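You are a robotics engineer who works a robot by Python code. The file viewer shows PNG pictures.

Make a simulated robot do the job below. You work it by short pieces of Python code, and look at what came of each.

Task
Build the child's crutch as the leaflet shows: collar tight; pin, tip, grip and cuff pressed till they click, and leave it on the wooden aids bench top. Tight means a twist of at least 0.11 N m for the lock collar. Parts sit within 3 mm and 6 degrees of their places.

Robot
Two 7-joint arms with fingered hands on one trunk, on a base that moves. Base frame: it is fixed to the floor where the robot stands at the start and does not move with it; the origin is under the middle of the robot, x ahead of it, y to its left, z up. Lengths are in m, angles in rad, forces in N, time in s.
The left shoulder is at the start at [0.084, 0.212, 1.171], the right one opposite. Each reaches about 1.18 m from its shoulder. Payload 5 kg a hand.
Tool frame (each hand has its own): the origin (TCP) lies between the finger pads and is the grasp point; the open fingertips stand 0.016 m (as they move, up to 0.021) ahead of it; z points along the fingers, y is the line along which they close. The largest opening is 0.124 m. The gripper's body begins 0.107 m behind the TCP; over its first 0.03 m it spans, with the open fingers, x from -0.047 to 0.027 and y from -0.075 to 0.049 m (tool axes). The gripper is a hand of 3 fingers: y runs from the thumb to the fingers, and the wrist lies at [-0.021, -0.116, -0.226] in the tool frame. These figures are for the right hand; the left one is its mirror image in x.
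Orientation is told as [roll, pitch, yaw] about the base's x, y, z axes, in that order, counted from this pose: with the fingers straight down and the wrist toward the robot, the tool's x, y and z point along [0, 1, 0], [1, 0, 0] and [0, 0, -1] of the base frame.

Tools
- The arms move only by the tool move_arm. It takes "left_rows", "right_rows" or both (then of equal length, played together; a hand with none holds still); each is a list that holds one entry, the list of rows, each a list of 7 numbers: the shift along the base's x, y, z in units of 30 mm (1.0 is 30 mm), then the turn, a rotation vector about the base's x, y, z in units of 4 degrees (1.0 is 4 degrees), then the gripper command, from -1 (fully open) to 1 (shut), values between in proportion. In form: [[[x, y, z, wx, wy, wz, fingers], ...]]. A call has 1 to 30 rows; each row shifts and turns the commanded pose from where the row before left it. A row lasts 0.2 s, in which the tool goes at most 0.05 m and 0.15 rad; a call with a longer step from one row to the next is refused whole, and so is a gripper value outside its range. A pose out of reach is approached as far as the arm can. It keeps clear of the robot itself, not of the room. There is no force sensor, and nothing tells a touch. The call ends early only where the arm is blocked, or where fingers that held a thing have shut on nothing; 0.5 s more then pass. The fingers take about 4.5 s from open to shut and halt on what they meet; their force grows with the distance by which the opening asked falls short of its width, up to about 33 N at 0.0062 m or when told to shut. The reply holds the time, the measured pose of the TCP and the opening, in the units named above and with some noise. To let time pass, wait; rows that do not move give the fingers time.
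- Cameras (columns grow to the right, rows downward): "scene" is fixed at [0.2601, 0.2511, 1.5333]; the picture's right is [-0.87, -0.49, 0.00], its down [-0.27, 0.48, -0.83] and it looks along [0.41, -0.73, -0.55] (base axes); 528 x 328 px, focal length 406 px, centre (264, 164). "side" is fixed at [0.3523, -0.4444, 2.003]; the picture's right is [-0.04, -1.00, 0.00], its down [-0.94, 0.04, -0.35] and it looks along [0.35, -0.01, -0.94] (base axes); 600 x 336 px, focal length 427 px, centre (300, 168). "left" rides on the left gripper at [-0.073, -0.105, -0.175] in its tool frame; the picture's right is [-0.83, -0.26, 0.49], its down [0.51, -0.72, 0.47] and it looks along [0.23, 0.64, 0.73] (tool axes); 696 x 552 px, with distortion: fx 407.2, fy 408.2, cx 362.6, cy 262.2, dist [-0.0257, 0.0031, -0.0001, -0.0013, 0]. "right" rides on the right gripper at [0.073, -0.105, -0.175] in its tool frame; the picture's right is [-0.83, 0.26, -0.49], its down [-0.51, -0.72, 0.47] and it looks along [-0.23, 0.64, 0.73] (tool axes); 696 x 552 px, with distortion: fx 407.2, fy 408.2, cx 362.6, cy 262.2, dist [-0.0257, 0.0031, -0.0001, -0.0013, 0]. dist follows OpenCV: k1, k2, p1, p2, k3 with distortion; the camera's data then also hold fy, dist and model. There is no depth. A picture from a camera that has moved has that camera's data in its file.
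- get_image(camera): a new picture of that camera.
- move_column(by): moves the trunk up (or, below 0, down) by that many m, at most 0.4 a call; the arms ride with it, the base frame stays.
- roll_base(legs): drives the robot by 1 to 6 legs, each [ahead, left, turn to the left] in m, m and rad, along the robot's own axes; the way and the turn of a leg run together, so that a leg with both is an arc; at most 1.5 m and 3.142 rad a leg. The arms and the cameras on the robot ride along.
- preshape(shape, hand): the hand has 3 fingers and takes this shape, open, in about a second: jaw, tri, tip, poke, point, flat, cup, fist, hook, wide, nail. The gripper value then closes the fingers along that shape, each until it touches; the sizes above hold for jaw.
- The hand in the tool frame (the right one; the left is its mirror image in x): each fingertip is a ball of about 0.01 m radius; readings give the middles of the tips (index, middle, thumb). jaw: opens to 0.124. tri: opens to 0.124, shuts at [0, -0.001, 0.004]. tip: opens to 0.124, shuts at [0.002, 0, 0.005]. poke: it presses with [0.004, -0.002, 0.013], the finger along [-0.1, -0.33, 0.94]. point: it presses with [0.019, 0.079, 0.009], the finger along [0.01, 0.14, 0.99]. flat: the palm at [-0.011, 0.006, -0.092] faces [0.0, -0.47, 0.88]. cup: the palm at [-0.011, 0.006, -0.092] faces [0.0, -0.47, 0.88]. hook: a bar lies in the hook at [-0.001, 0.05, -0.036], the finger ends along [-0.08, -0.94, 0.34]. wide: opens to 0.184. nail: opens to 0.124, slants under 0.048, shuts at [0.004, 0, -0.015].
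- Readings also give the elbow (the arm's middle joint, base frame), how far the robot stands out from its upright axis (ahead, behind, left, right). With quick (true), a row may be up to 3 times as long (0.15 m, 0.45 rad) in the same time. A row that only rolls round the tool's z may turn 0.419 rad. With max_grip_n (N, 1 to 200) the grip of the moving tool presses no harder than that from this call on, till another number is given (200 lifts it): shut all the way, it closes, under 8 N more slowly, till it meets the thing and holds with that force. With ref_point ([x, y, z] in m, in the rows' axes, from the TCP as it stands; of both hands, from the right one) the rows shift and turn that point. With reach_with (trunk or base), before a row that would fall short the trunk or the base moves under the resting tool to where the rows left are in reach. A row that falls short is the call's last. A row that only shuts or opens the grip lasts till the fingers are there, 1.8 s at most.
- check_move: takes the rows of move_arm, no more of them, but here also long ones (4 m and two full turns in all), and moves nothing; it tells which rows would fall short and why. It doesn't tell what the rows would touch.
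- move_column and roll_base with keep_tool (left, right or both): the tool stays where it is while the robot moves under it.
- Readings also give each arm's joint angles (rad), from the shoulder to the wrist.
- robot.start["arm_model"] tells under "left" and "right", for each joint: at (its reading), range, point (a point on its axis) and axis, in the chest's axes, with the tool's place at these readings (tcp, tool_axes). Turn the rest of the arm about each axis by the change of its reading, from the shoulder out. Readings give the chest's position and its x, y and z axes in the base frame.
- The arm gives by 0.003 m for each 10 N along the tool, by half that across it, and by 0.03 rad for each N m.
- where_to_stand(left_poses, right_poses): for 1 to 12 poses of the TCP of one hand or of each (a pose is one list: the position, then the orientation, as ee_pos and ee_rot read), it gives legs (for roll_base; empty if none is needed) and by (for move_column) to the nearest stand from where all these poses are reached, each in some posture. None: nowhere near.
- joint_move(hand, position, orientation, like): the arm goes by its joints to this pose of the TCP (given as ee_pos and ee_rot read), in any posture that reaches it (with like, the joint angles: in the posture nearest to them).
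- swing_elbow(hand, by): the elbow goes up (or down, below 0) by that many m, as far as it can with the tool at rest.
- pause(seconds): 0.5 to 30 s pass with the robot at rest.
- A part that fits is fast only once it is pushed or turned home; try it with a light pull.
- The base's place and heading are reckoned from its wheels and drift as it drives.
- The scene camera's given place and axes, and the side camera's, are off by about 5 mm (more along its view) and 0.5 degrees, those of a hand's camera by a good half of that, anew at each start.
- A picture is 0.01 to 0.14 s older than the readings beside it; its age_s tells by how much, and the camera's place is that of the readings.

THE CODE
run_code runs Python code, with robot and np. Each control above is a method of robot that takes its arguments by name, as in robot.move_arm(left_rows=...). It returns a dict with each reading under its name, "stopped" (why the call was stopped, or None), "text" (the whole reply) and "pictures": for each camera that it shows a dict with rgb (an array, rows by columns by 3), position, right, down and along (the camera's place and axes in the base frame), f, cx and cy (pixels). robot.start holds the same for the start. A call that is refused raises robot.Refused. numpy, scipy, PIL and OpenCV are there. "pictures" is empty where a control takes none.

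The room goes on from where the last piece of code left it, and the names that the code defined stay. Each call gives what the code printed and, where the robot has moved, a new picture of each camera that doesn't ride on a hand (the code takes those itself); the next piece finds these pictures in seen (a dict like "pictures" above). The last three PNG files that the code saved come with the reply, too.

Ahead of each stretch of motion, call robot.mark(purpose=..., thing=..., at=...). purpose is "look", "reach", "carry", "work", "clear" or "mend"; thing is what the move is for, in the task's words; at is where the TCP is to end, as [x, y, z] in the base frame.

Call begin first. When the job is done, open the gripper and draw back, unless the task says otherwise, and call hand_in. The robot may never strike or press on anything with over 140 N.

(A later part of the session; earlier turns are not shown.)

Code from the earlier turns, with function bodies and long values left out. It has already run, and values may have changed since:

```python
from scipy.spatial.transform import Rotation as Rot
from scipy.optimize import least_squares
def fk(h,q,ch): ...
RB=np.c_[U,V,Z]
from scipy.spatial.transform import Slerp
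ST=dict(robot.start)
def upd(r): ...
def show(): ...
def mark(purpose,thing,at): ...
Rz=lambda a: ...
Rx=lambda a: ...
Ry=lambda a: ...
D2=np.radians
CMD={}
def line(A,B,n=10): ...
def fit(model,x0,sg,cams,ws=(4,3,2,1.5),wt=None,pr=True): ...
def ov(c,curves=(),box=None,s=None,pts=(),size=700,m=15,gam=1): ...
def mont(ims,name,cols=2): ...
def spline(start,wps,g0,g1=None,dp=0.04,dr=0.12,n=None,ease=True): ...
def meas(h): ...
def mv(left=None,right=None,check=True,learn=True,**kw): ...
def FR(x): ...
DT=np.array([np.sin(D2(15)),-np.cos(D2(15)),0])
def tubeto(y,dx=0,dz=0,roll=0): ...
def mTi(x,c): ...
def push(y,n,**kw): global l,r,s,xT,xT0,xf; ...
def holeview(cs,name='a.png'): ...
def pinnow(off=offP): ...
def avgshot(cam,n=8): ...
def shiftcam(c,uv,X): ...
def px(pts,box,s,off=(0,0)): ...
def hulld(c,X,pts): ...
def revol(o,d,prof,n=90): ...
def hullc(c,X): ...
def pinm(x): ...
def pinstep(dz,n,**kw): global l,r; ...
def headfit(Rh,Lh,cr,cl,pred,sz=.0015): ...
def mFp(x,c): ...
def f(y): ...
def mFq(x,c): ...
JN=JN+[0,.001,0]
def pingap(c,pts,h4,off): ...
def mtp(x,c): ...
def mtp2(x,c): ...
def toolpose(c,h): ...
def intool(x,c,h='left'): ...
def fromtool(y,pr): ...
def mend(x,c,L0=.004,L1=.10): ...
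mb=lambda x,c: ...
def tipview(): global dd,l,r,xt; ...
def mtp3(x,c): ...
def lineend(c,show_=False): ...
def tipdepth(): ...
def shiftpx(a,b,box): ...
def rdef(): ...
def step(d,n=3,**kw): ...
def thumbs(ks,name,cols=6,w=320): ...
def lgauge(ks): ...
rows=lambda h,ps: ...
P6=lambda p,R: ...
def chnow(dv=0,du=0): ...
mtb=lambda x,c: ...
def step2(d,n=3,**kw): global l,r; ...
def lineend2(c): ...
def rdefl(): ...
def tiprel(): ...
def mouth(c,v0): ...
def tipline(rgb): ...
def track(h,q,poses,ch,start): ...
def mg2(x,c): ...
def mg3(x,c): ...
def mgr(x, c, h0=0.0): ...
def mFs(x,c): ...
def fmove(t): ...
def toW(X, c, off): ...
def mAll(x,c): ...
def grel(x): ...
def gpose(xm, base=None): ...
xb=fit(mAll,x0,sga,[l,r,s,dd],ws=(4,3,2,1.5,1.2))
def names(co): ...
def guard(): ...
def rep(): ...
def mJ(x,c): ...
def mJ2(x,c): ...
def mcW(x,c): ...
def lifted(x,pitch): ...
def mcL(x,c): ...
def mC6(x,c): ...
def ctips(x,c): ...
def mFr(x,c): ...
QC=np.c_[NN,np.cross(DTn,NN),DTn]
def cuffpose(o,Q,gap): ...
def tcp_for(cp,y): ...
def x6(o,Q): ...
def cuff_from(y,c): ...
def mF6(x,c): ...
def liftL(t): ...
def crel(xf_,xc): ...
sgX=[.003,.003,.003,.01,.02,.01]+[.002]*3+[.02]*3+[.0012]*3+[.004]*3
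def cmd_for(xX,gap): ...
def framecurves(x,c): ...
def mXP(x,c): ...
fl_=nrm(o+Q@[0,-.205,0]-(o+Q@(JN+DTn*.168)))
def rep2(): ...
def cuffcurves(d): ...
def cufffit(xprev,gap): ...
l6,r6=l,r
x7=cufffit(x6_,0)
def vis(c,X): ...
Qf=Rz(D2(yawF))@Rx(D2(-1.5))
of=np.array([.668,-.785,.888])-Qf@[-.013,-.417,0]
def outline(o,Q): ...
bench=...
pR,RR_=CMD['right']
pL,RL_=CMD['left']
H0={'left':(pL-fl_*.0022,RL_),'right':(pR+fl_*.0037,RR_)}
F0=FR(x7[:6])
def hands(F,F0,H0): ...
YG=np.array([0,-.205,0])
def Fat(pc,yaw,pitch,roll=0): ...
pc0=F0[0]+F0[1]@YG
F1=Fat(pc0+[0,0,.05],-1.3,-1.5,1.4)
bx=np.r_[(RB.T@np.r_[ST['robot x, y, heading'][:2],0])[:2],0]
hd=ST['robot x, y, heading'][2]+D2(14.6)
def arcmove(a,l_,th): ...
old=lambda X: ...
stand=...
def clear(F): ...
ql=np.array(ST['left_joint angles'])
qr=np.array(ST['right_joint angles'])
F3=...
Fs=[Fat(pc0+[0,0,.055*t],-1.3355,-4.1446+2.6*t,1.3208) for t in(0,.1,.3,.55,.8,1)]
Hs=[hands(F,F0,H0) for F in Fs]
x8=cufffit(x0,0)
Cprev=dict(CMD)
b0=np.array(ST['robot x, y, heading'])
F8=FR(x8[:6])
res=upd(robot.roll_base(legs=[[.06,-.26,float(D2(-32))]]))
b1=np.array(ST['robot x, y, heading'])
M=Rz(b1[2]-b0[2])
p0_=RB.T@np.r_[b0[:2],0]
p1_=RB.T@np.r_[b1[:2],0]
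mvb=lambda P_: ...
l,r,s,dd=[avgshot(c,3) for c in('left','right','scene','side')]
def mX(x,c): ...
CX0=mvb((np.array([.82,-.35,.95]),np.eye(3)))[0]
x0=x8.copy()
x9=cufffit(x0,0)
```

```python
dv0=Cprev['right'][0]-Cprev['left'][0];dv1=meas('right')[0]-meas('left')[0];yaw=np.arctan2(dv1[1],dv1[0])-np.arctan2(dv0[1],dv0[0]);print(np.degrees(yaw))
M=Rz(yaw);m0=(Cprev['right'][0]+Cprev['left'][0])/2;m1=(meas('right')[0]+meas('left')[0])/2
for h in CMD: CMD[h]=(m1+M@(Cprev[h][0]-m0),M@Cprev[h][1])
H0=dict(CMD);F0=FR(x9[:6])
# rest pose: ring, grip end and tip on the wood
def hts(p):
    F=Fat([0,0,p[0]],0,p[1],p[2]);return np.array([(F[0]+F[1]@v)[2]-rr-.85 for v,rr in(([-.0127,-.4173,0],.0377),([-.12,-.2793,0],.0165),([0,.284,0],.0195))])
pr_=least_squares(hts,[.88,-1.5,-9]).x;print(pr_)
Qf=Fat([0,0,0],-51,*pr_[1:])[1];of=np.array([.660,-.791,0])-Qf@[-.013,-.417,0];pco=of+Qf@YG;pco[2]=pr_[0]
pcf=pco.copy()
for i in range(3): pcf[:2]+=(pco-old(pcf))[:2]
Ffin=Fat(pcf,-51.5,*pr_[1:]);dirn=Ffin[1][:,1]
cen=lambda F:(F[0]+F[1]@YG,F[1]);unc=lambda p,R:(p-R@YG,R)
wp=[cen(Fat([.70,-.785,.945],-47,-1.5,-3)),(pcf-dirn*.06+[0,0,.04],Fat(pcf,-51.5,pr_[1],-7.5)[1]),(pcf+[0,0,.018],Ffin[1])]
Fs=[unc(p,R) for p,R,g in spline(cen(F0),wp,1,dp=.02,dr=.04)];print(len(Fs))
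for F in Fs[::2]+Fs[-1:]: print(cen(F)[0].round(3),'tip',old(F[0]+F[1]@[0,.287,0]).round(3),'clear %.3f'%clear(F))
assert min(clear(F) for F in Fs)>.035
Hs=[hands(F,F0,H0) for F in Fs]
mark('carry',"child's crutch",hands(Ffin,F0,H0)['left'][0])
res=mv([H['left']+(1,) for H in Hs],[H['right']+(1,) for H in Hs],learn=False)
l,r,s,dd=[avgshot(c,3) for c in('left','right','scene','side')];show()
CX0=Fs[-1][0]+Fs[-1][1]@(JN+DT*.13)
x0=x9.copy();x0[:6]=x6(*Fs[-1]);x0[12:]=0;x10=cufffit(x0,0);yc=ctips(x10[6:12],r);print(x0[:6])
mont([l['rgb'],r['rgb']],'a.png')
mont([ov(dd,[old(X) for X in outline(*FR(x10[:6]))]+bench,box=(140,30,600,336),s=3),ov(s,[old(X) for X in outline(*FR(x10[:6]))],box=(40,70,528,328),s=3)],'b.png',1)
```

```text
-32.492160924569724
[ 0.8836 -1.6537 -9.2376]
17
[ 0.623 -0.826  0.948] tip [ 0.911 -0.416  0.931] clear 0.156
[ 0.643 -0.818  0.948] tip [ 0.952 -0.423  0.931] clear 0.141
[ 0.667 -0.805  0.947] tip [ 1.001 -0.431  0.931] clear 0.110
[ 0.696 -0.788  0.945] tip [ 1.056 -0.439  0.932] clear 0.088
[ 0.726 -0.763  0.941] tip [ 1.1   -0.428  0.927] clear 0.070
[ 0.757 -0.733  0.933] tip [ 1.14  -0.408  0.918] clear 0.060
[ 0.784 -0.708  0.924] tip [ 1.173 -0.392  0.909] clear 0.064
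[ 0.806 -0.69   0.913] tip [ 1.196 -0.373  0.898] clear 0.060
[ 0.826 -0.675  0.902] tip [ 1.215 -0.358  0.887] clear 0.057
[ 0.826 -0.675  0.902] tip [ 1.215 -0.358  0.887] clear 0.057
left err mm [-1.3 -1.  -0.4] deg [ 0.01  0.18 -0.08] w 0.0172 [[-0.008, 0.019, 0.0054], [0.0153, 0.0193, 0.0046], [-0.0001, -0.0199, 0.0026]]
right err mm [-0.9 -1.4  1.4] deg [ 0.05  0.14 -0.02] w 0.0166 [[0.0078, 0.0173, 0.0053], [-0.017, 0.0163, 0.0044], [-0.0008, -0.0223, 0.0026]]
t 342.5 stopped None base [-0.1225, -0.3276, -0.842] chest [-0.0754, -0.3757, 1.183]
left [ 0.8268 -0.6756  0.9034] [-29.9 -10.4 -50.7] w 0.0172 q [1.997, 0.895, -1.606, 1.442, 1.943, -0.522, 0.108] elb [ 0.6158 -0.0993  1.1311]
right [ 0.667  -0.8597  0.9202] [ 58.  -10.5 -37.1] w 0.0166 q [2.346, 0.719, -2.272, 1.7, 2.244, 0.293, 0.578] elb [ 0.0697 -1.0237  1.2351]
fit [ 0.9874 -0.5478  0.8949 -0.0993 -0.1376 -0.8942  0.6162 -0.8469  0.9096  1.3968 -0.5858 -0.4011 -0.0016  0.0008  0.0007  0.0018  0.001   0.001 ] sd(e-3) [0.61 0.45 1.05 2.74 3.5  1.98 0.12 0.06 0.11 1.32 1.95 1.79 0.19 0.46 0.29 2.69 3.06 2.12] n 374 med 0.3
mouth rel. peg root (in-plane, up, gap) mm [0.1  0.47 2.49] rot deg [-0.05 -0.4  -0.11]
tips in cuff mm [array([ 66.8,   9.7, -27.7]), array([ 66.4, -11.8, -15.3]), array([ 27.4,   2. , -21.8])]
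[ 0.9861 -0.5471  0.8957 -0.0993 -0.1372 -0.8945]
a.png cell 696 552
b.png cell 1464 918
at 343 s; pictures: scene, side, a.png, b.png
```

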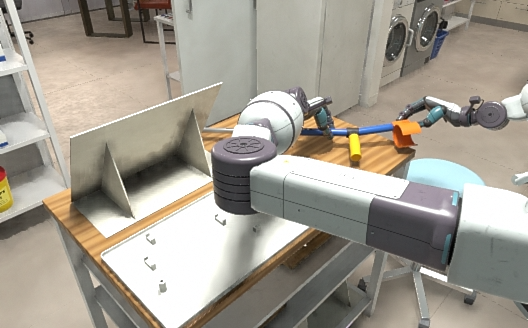

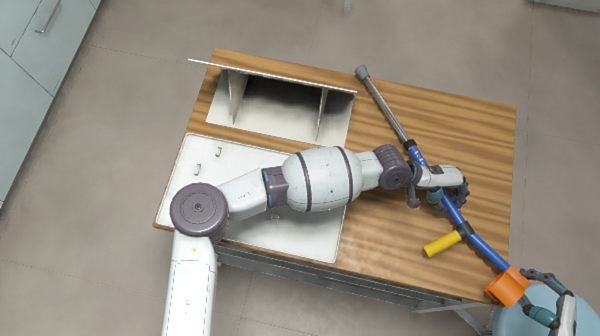

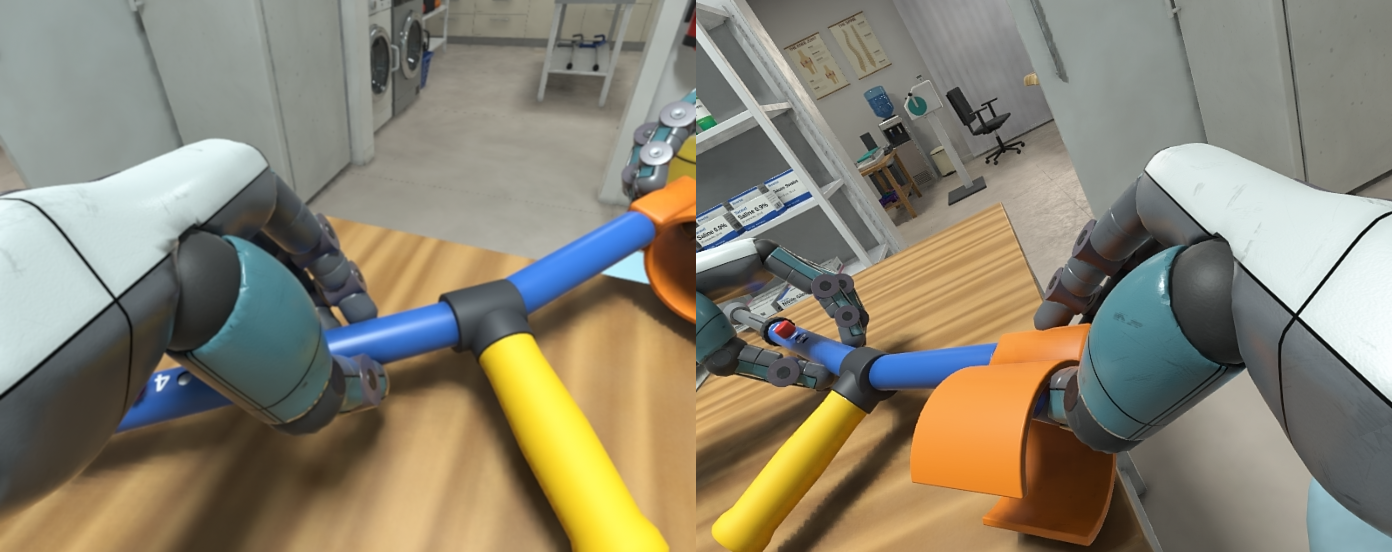

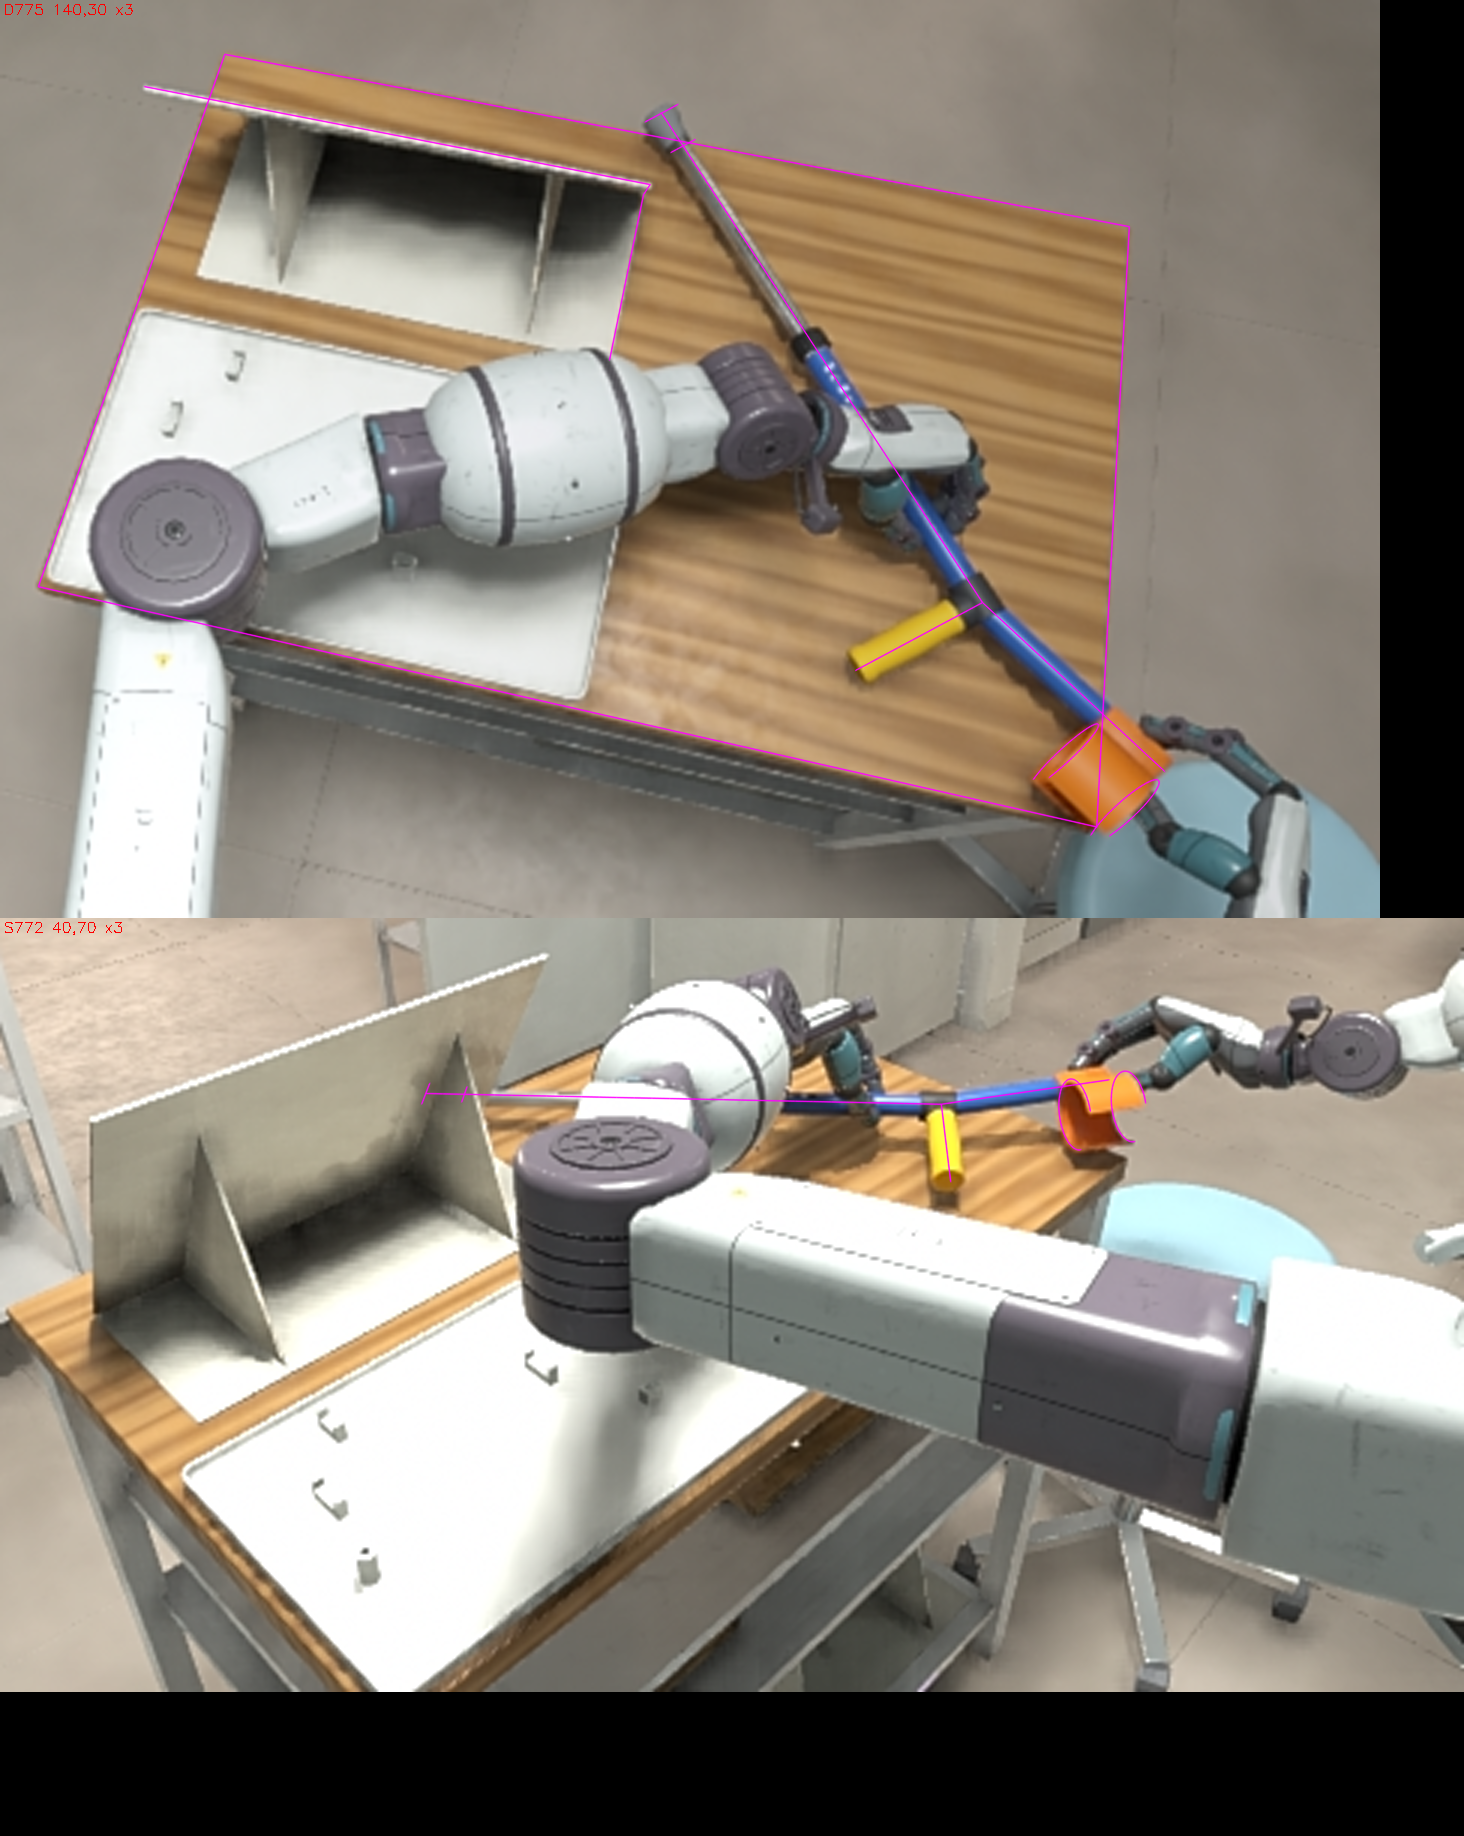

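```python
mont([ov(l6,box=(600,160,696,290),s=7,gam=.7),ov(r6,box=(250,315,350,385),s=9),ov(l,box=(600,160,696,290),s=7,gam=.7),ov(r,box=(250,315,350,385),s=9)],'a.png')
for w_ in((3,2,1.5,1.2),):
    x0=x10.copy();oc,Qc=FR(x10[6:12]);o_,Q_=FR(x10[:6]);x0[:3]+=oc-cuffpose(o_,Q_,.0008)[0]-Q_@QC@[.0008,-.0007,0];x0[12:15]-=x0[:3]-x10[:3]
    x11=fit(mX,x0,sgX,[l,r],ws=w_);crel(x11[:6],x11[6:12])
mont([ov(l,mX(x10,l),box=(600,160,696,330),s=5,gam=.7),ov(r,mX(x10,r),size=900),ov(l,mX(x11,l),box=(600,160,696,330),s=5,gam=.7),ov(r,mX(x11,r),size=900)],'b.png')
```

```text
a.png cell 900 910
fit [ 0.986  -0.549   0.8959 -0.0991 -0.1376 -0.895   0.6162 -0.8468  0.9096  1.3969 -0.5855 -0.4004  0.0001  0.0019 -0.0002  0.0025 -0.0001  0.002 ] sd(e-3) [0.54 0.42 1.02 2.46 3.36 1.76 0.12 0.06 0.11 1.26 1.82 1.74 0.18 0.42 0.26 2.3  3.04 1.93] n 376 med 0.3
mouth rel. peg root (in-plane, up, gap) mm [ 0.72 -0.49  0.58] rot deg [-0.05 -0.33 -0.09]
b.png cell 780 850
at 343 s; pictures: a.png, b.png
```

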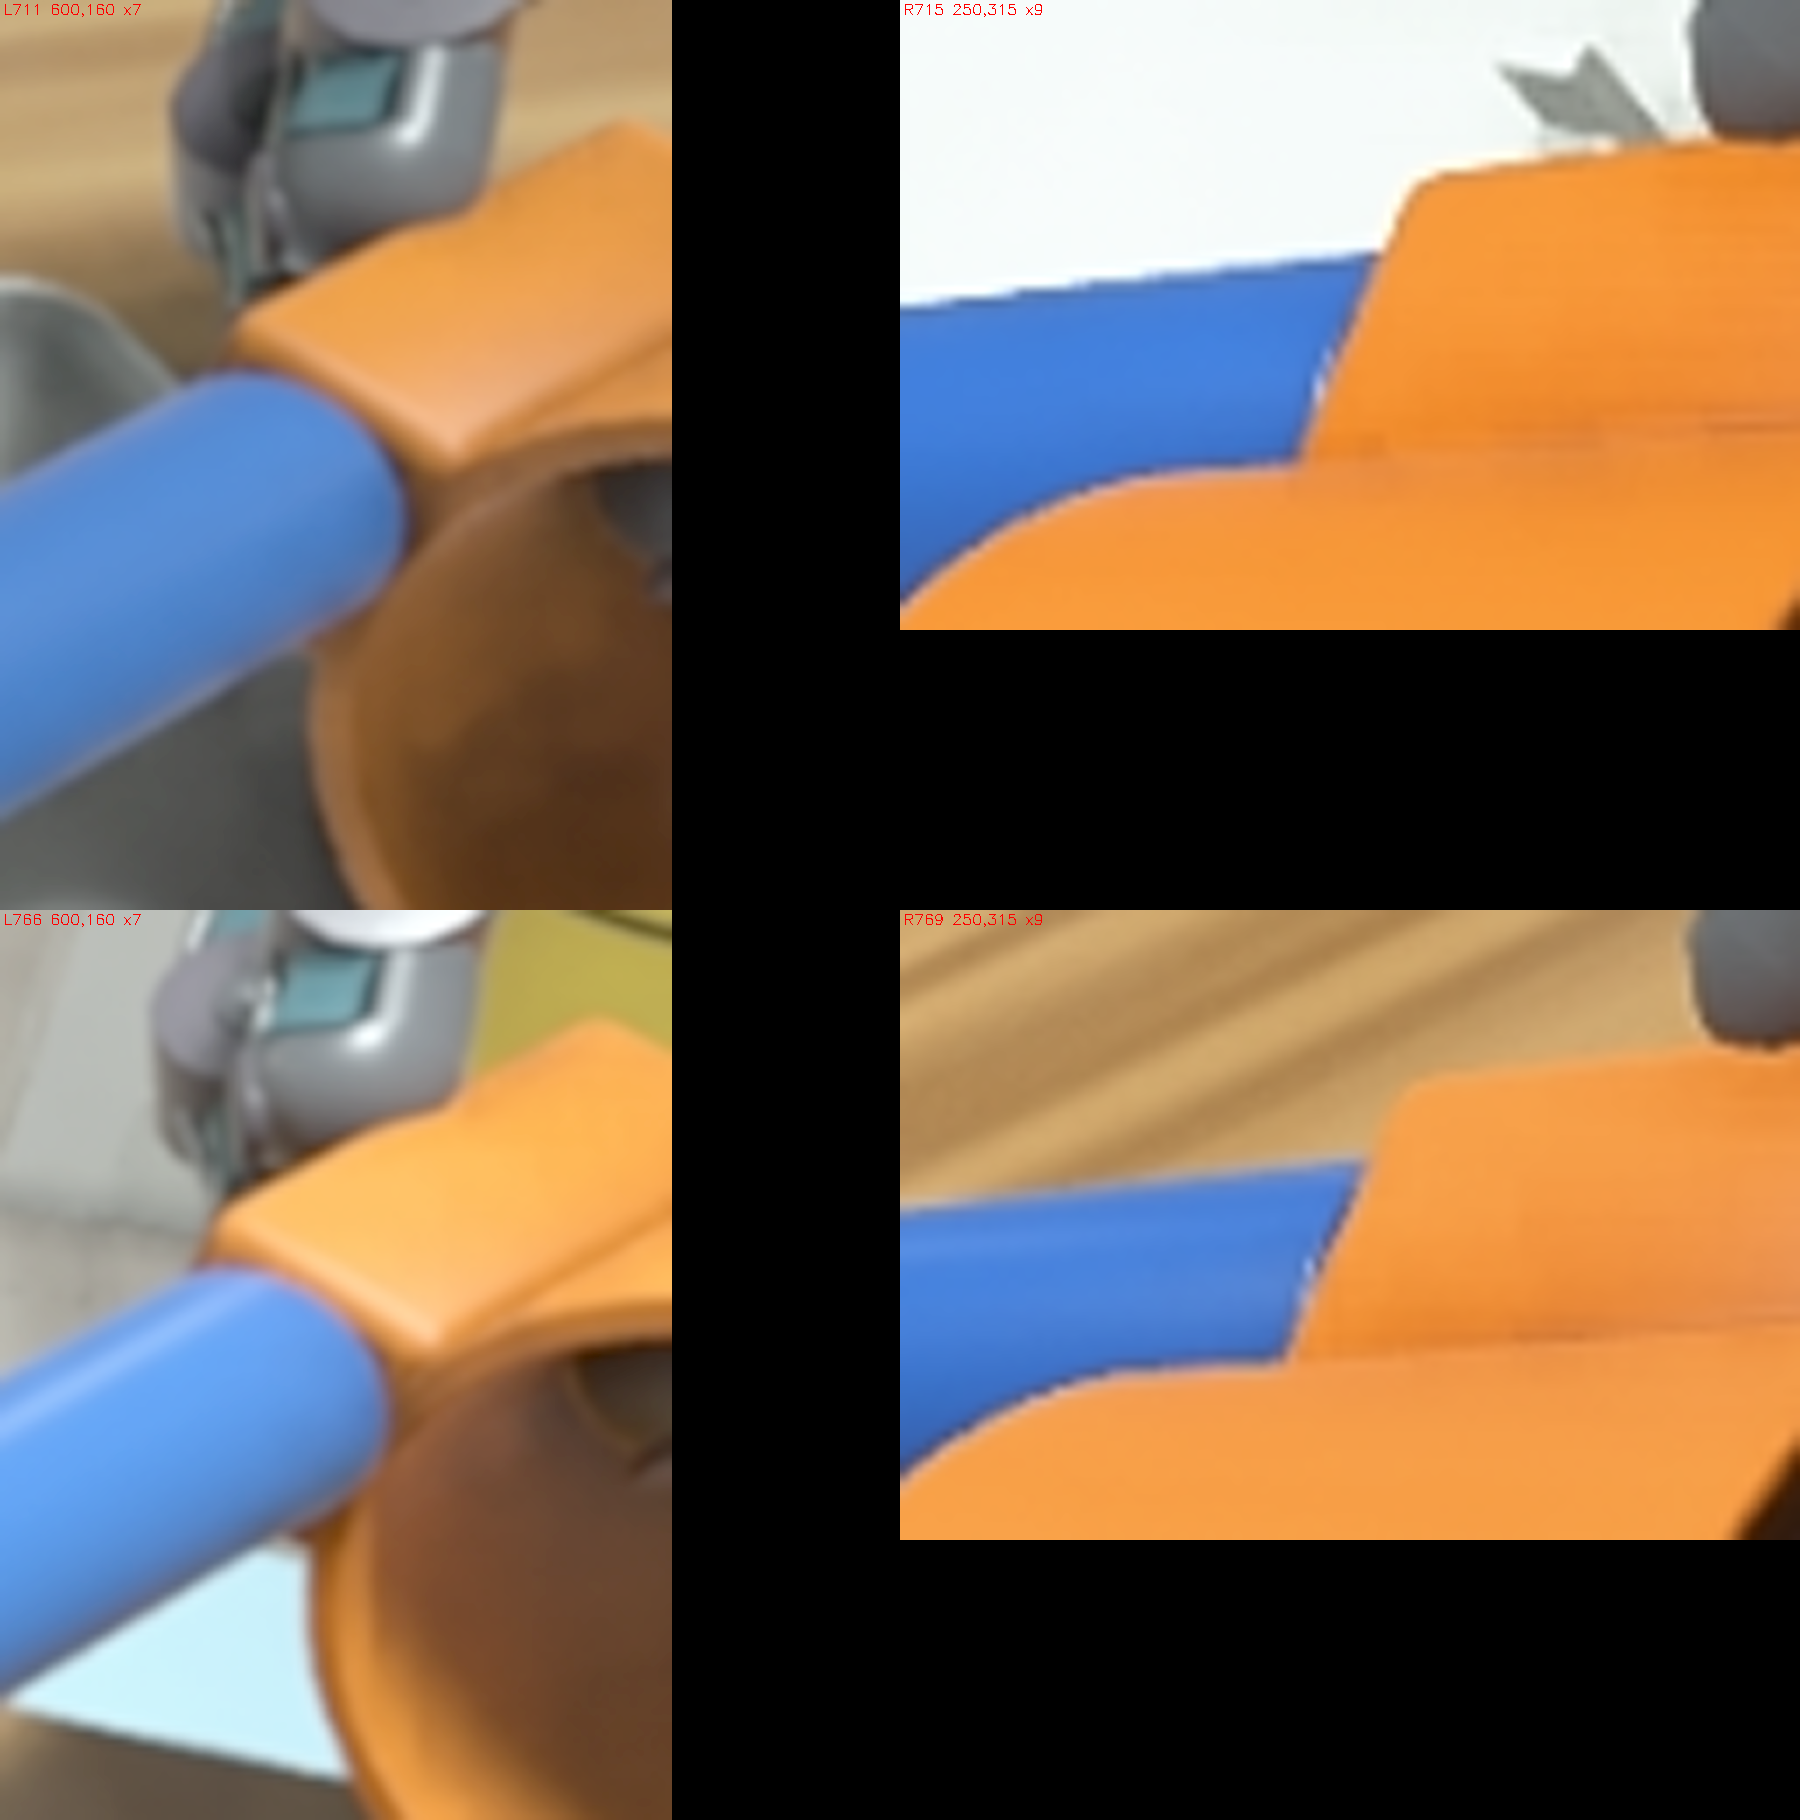

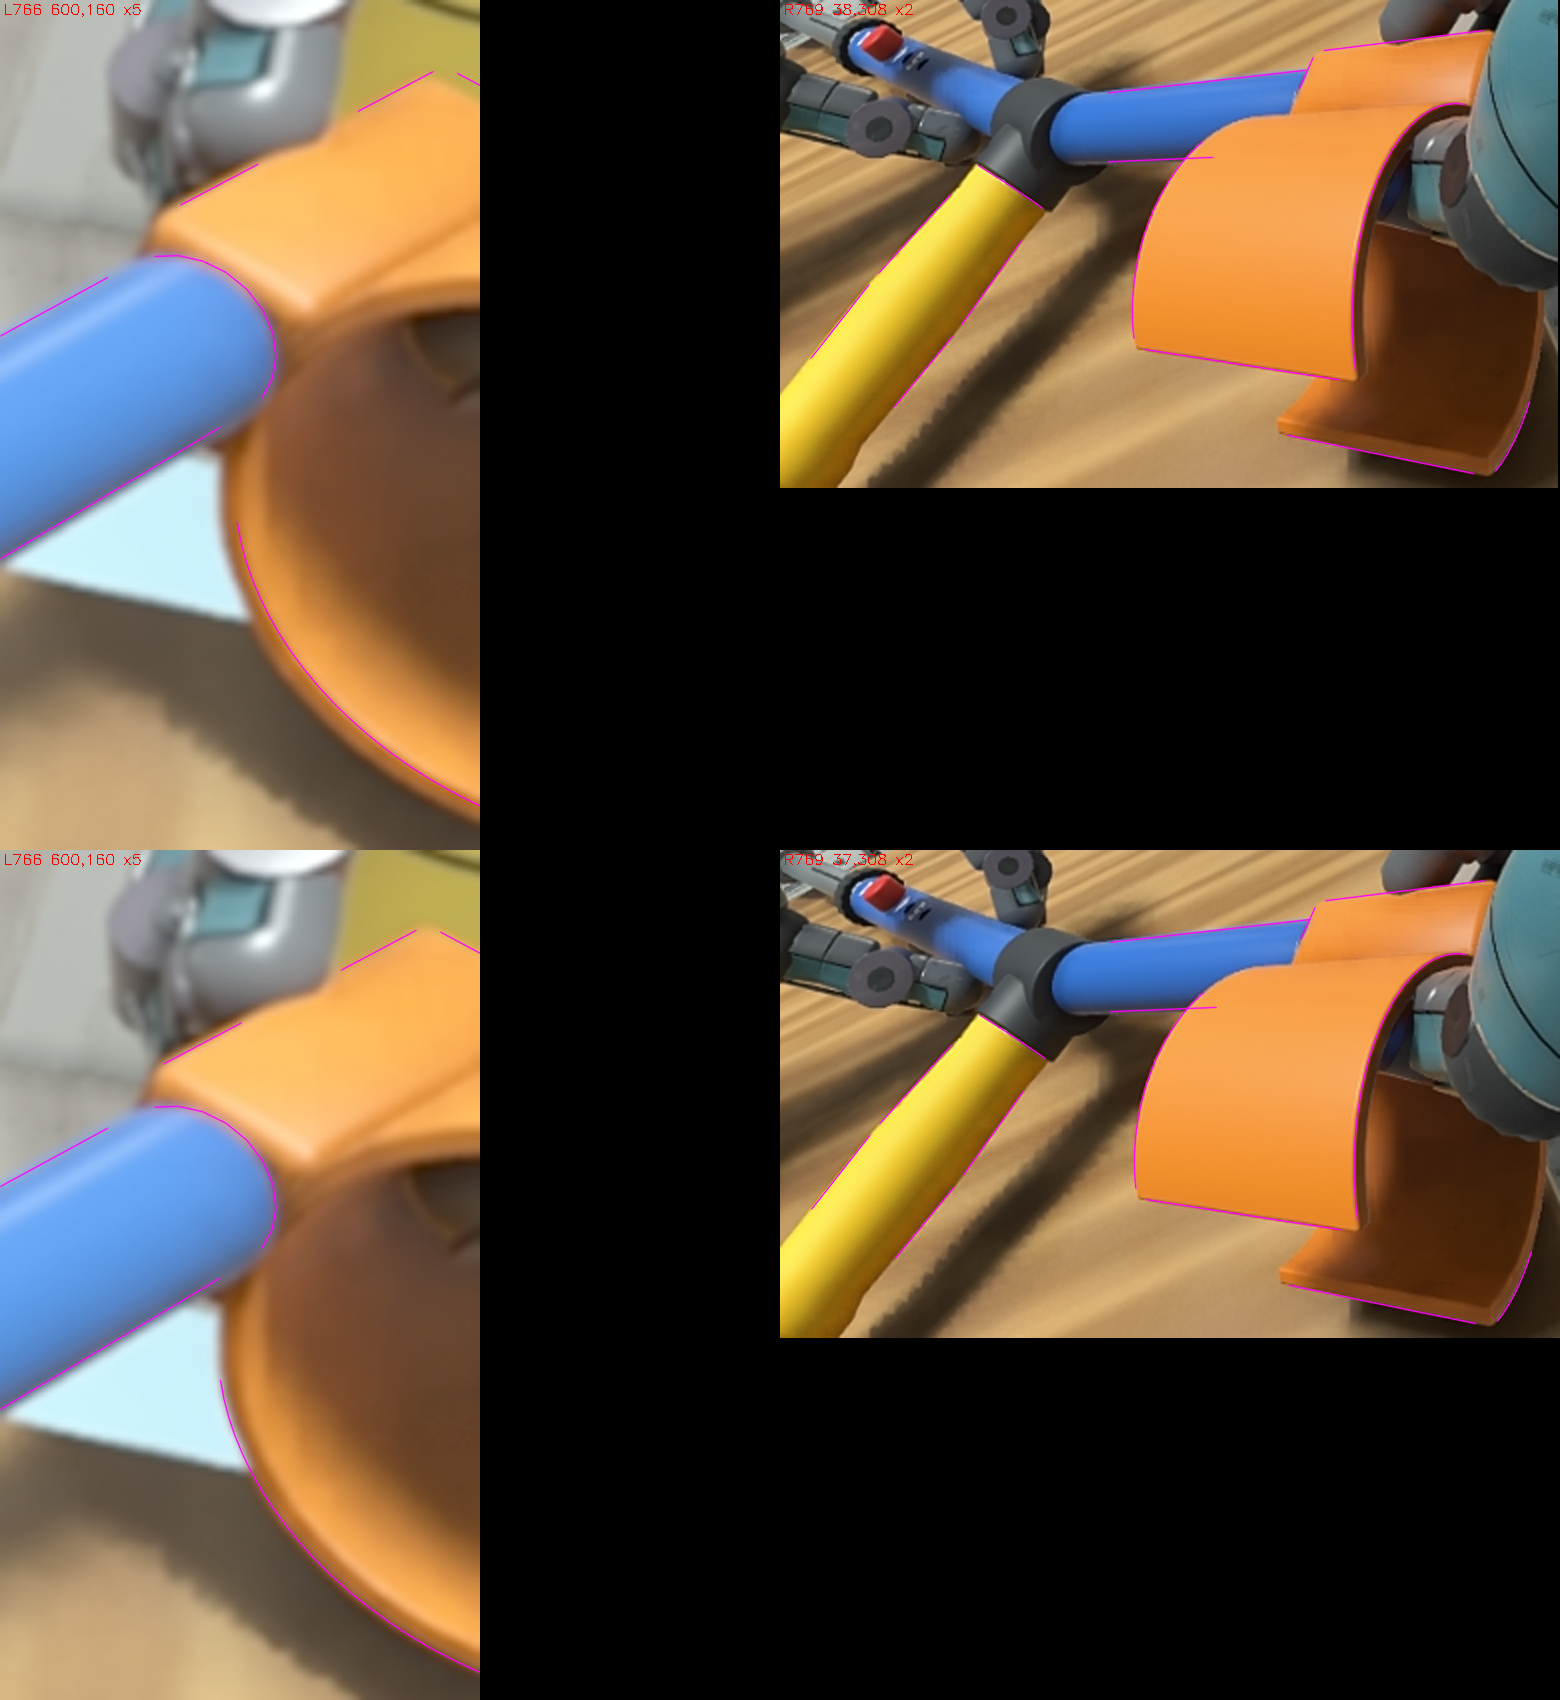

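```python
F0=FR(x11[:6]);H0=dict(CMD)
CP=(([-.0127,-.4173,0],.0377),([-.12,-.2793,0],.0165),([0,.284,0],.0195))
def contacts(F): return [(old(F[0]+F[1]@v)[:2].round(3),round(((F[0]+F[1]@v)[2]-rr-.85)*1000,1)) for v,rr in CP]
print(contacts(F0))
yw=Rot.from_matrix(F0[1]).as_euler('ZXY',degrees=True)[0]+.9
Ft=Fat([0,0,pr_[0]],yw,*pr_[1:]);a0=F0[0]+F0[1]@CP[0][0];a1=Ft[0]+Ft[1]@CP[0][0]
Ft=(Ft[0]+np.r_[(a0-a1)[:2]+[-.003,.002],-.0005],Ft[1]);print(contacts(Ft),clear(Ft))
sl=Slerp([0,1],Rot.from_matrix([F0[1],Ft[1]]));c0_,c1_=cen(F0)[0],cen(Ft)[0]
Fs=[unc(c0_+(c1_-c0_)*[a,a,b],sl(a).as_matrix()) for a,b in((.3,.2),(.7,.45),(1,.65),(1,.8),(1,.91),(1,1))]
Hs=[hands(F,F0,H0) for F in Fs]
res=mv([H['left']+(1,) for H in Hs],[H['right']+(1,) for H in Hs],learn=False)
l,r,s,dd=[avgshot(c,3) for c in('left','right','scene','side')];show()
x0=x11.copy();x0[:6]=x6(*Ft);CX0=CX0-[0,0,.018];x12=cufffit(x0,0);yc=ctips(x12[6:12],r);print(contacts(FR(x12[:6])))
mont([l['rgb'],r['rgb'],ov(s,box=(290,100,440,190),s=6),ov(dd,box=(330,40,440,140),s=6)],'a.png')
```

```text
[(array([ 0.66 , -0.793]), np.float64(18.1)), (array([ 0.7  , -0.624]), np.float64(18.1)), (array([ 1.213, -0.362]), np.float64(18.3))]
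[(array([ 0.657, -0.791]), np.float64(-0.5)), (array([ 0.694, -0.622]), np.float64(-0.5)), (array([ 1.203, -0.352]), np.float64(-0.5))] 0.039534145867487464
left err mm [-1.4 -1.3  0.6] deg [ 0.01  0.35 -0.45] w 0.0174 [[-0.008, 0.019, 0.0054], [0.0153, 0.0193, 0.0046], [-0.0001, -0.0199, 0.0026]]
right err mm [-1.  -0.7  2.5] deg [-0.06  0.19  0.16] w 0.0166 [[0.0078, 0.0173, 0.0053], [-0.017, 0.0163, 0.0044], [-0.0003, -0.0218, 0.0028]]
t 344.7 stopped None base [-0.1225, -0.3276, -0.842] chest [-0.0758, -0.3755, 1.1832]
left [ 0.8205 -0.6724  0.8853] [-30.  -10.3 -50.1] w 0.0174 q [1.974, 0.904, -1.609, 1.456, 1.923, -0.497, 0.12] elb [ 0.6141 -0.0965  1.1214]
right [ 0.6639 -0.8564  0.9032] [ 57.8 -10.4 -36. ] w 0.0166 q [2.292, 0.728, -2.231, 1.681, 2.178, 0.276, 0.597] elb [ 0.0712 -1.0229  1.2139]
fit [ 0.9795 -0.54    0.8781 -0.0951 -0.13   -0.8786  0.613  -0.8451  0.8933  1.4082 -0.5626 -0.3991 -0.0011 -0.0007  0.0009  0.0033  0.0009  0.001 ] sd(e-3) [0.61 0.45 1.04 2.73 3.42 1.99 0.12 0.06 0.11 1.31 1.91 1.84 0.18 0.45 0.29 2.64 3.02 2.12] n 364 med 0.18
mouth rel. peg root (in-plane, up, gap) mm [0.18 0.19 2.61] rot deg [-0.   -0.3  -0.53]
tips in cuff mm [array([ 66. ,  10.1, -28.2]), array([ 65.9, -11.3, -15.7]), array([ 27.2,   2.2, -22.7])]
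[(array([ 0.657, -0.79 ]), np.float64(0.8)), (array([ 0.695, -0.62 ]), np.float64(1.5)), (array([ 1.203, -0.35 ]), np.float64(0.2))]
a.png cell 900 600
at 345 s; pictures: scene, side, a.png
```

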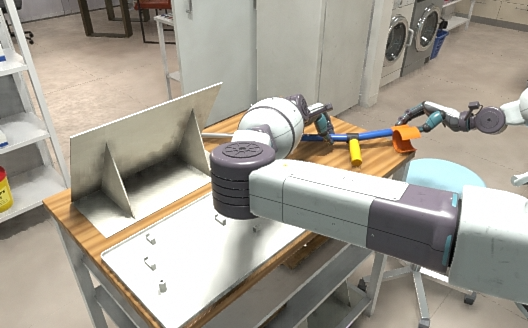

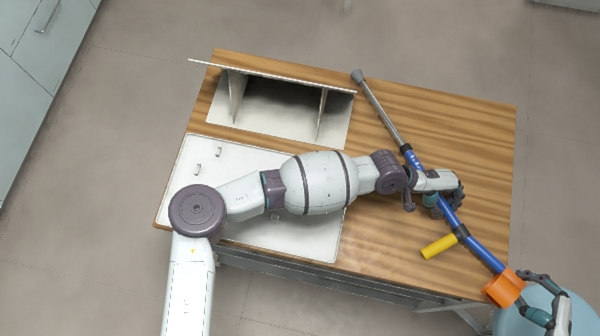

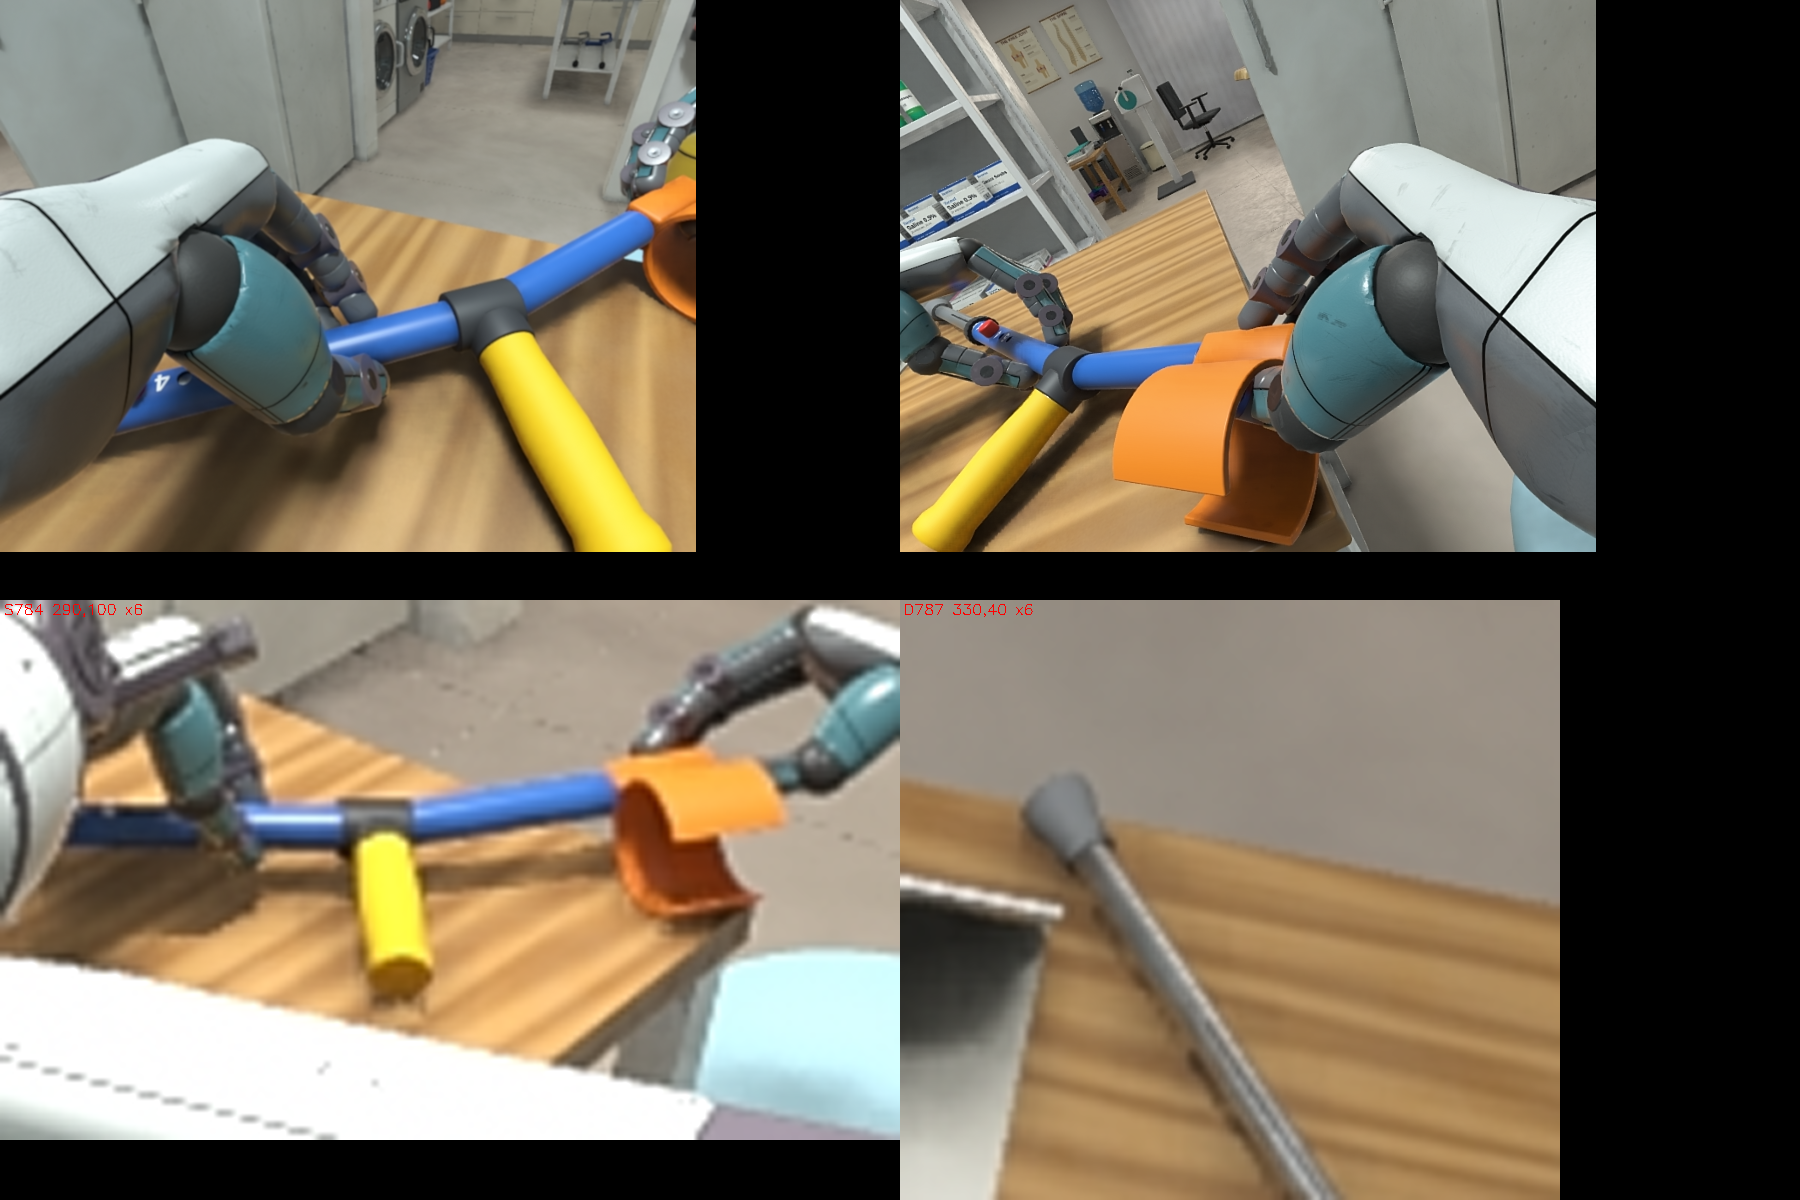

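```python
mark('clear',"child's crutch",CMD['left'][0]+[-.08,.08,.15])
res=mv([CMD['left']+(1,)],[CMD['right']+(1,)],learn=False,check=False,max_grip_n=3)
res=mv([CMD['left']+(.05,)],[CMD['right']+(.15,)],learn=False,check=False)
l,r,s,dd=[avgshot(c,3) for c in('left','right','scene','side')];show()
xr_=fit(mF6,x12[:6],[.005,.005,.003,.05,.05,.02],[l,r],ws=(12,8,6,4,3,2,1.5));print(contacts(FR(xr_)),Rot.from_rotvec(xr_[3:6]).as_euler('ZXY',degrees=True))
mont([ov(l,mF6(xr_,l),box=(0,0,696,552),s=1),ov(r,mF6(xr_,r),box=(0,0,696,552),s=1),ov(s,box=(290,100,440,190),s=6),ov(dd,box=(330,40,440,140),s=6)],'a.png')
```

```text
left err mm [-1.1 -0.9  0.3] deg [ 0.03  0.35 -0.34] w 0.0192 [[-0.0087, 0.0198, 0.0041], [0.0153, 0.0193, 0.0046], [-0.002, -0.0207, 0.003]]
right err mm [ 0.2 -1.4  1.6] deg [-0.08  0.19  0.03] w 0.0189 [[0.0078, 0.0173, 0.0053], [-0.0157, 0.0168, 0.0054], [0.0005, -0.0227, 0.0037]]
left err mm [-1.7 -1.4 -0.1] deg [ 0.04  0.29 -0.27] w 0.0569 [[-0.0091, 0.0386, 0.005], [0.0147, 0.0394, 0.0049], [-0.0002, -0.04, 0.0044]]
right err mm [-0.6 -0.9  1.6] deg [-0.09  0.06  0.1 ] w 0.0553 [[0.009, 0.0354, 0.0056], [-0.0155, 0.0371, 0.0046], [0.0002, -0.0413, 0.0035]]
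t 347.6 stopped None base [-0.1225, -0.3276, -0.842] chest [-0.0759, -0.3756, 1.1831]
left [ 0.8202 -0.6727  0.8851] [-30.  -10.3 -50. ] w 0.0569 q [1.976, 0.906, -1.613, 1.459, 1.916, -0.492, 0.129] elb [ 0.613  -0.0945  1.1224]
right [ 0.664  -0.8578  0.9023] [ 57.9 -10.6 -36.2] w 0.0553 q [2.29, 0.728, -2.234, 1.681, 2.182, 0.281, 0.595] elb [ 0.0712 -1.0229  1.2139]
fit [ 0.9799 -0.5432  0.877  -0.0378 -0.012  -0.8809] sd(e-3) [0.21 0.37 0.7  1.47 2.98 1.17] n 193 med 0.29
[(array([ 0.658, -0.793]), np.float64(0.8)), (array([ 0.695, -0.622]), np.float64(15.3)), (array([ 1.203, -0.352]), np.float64(-0.5))] [-50.5015  -1.6144  -1.4964]
a.png cell 900 600
at 348 s; pictures: scene, side, a.png
```

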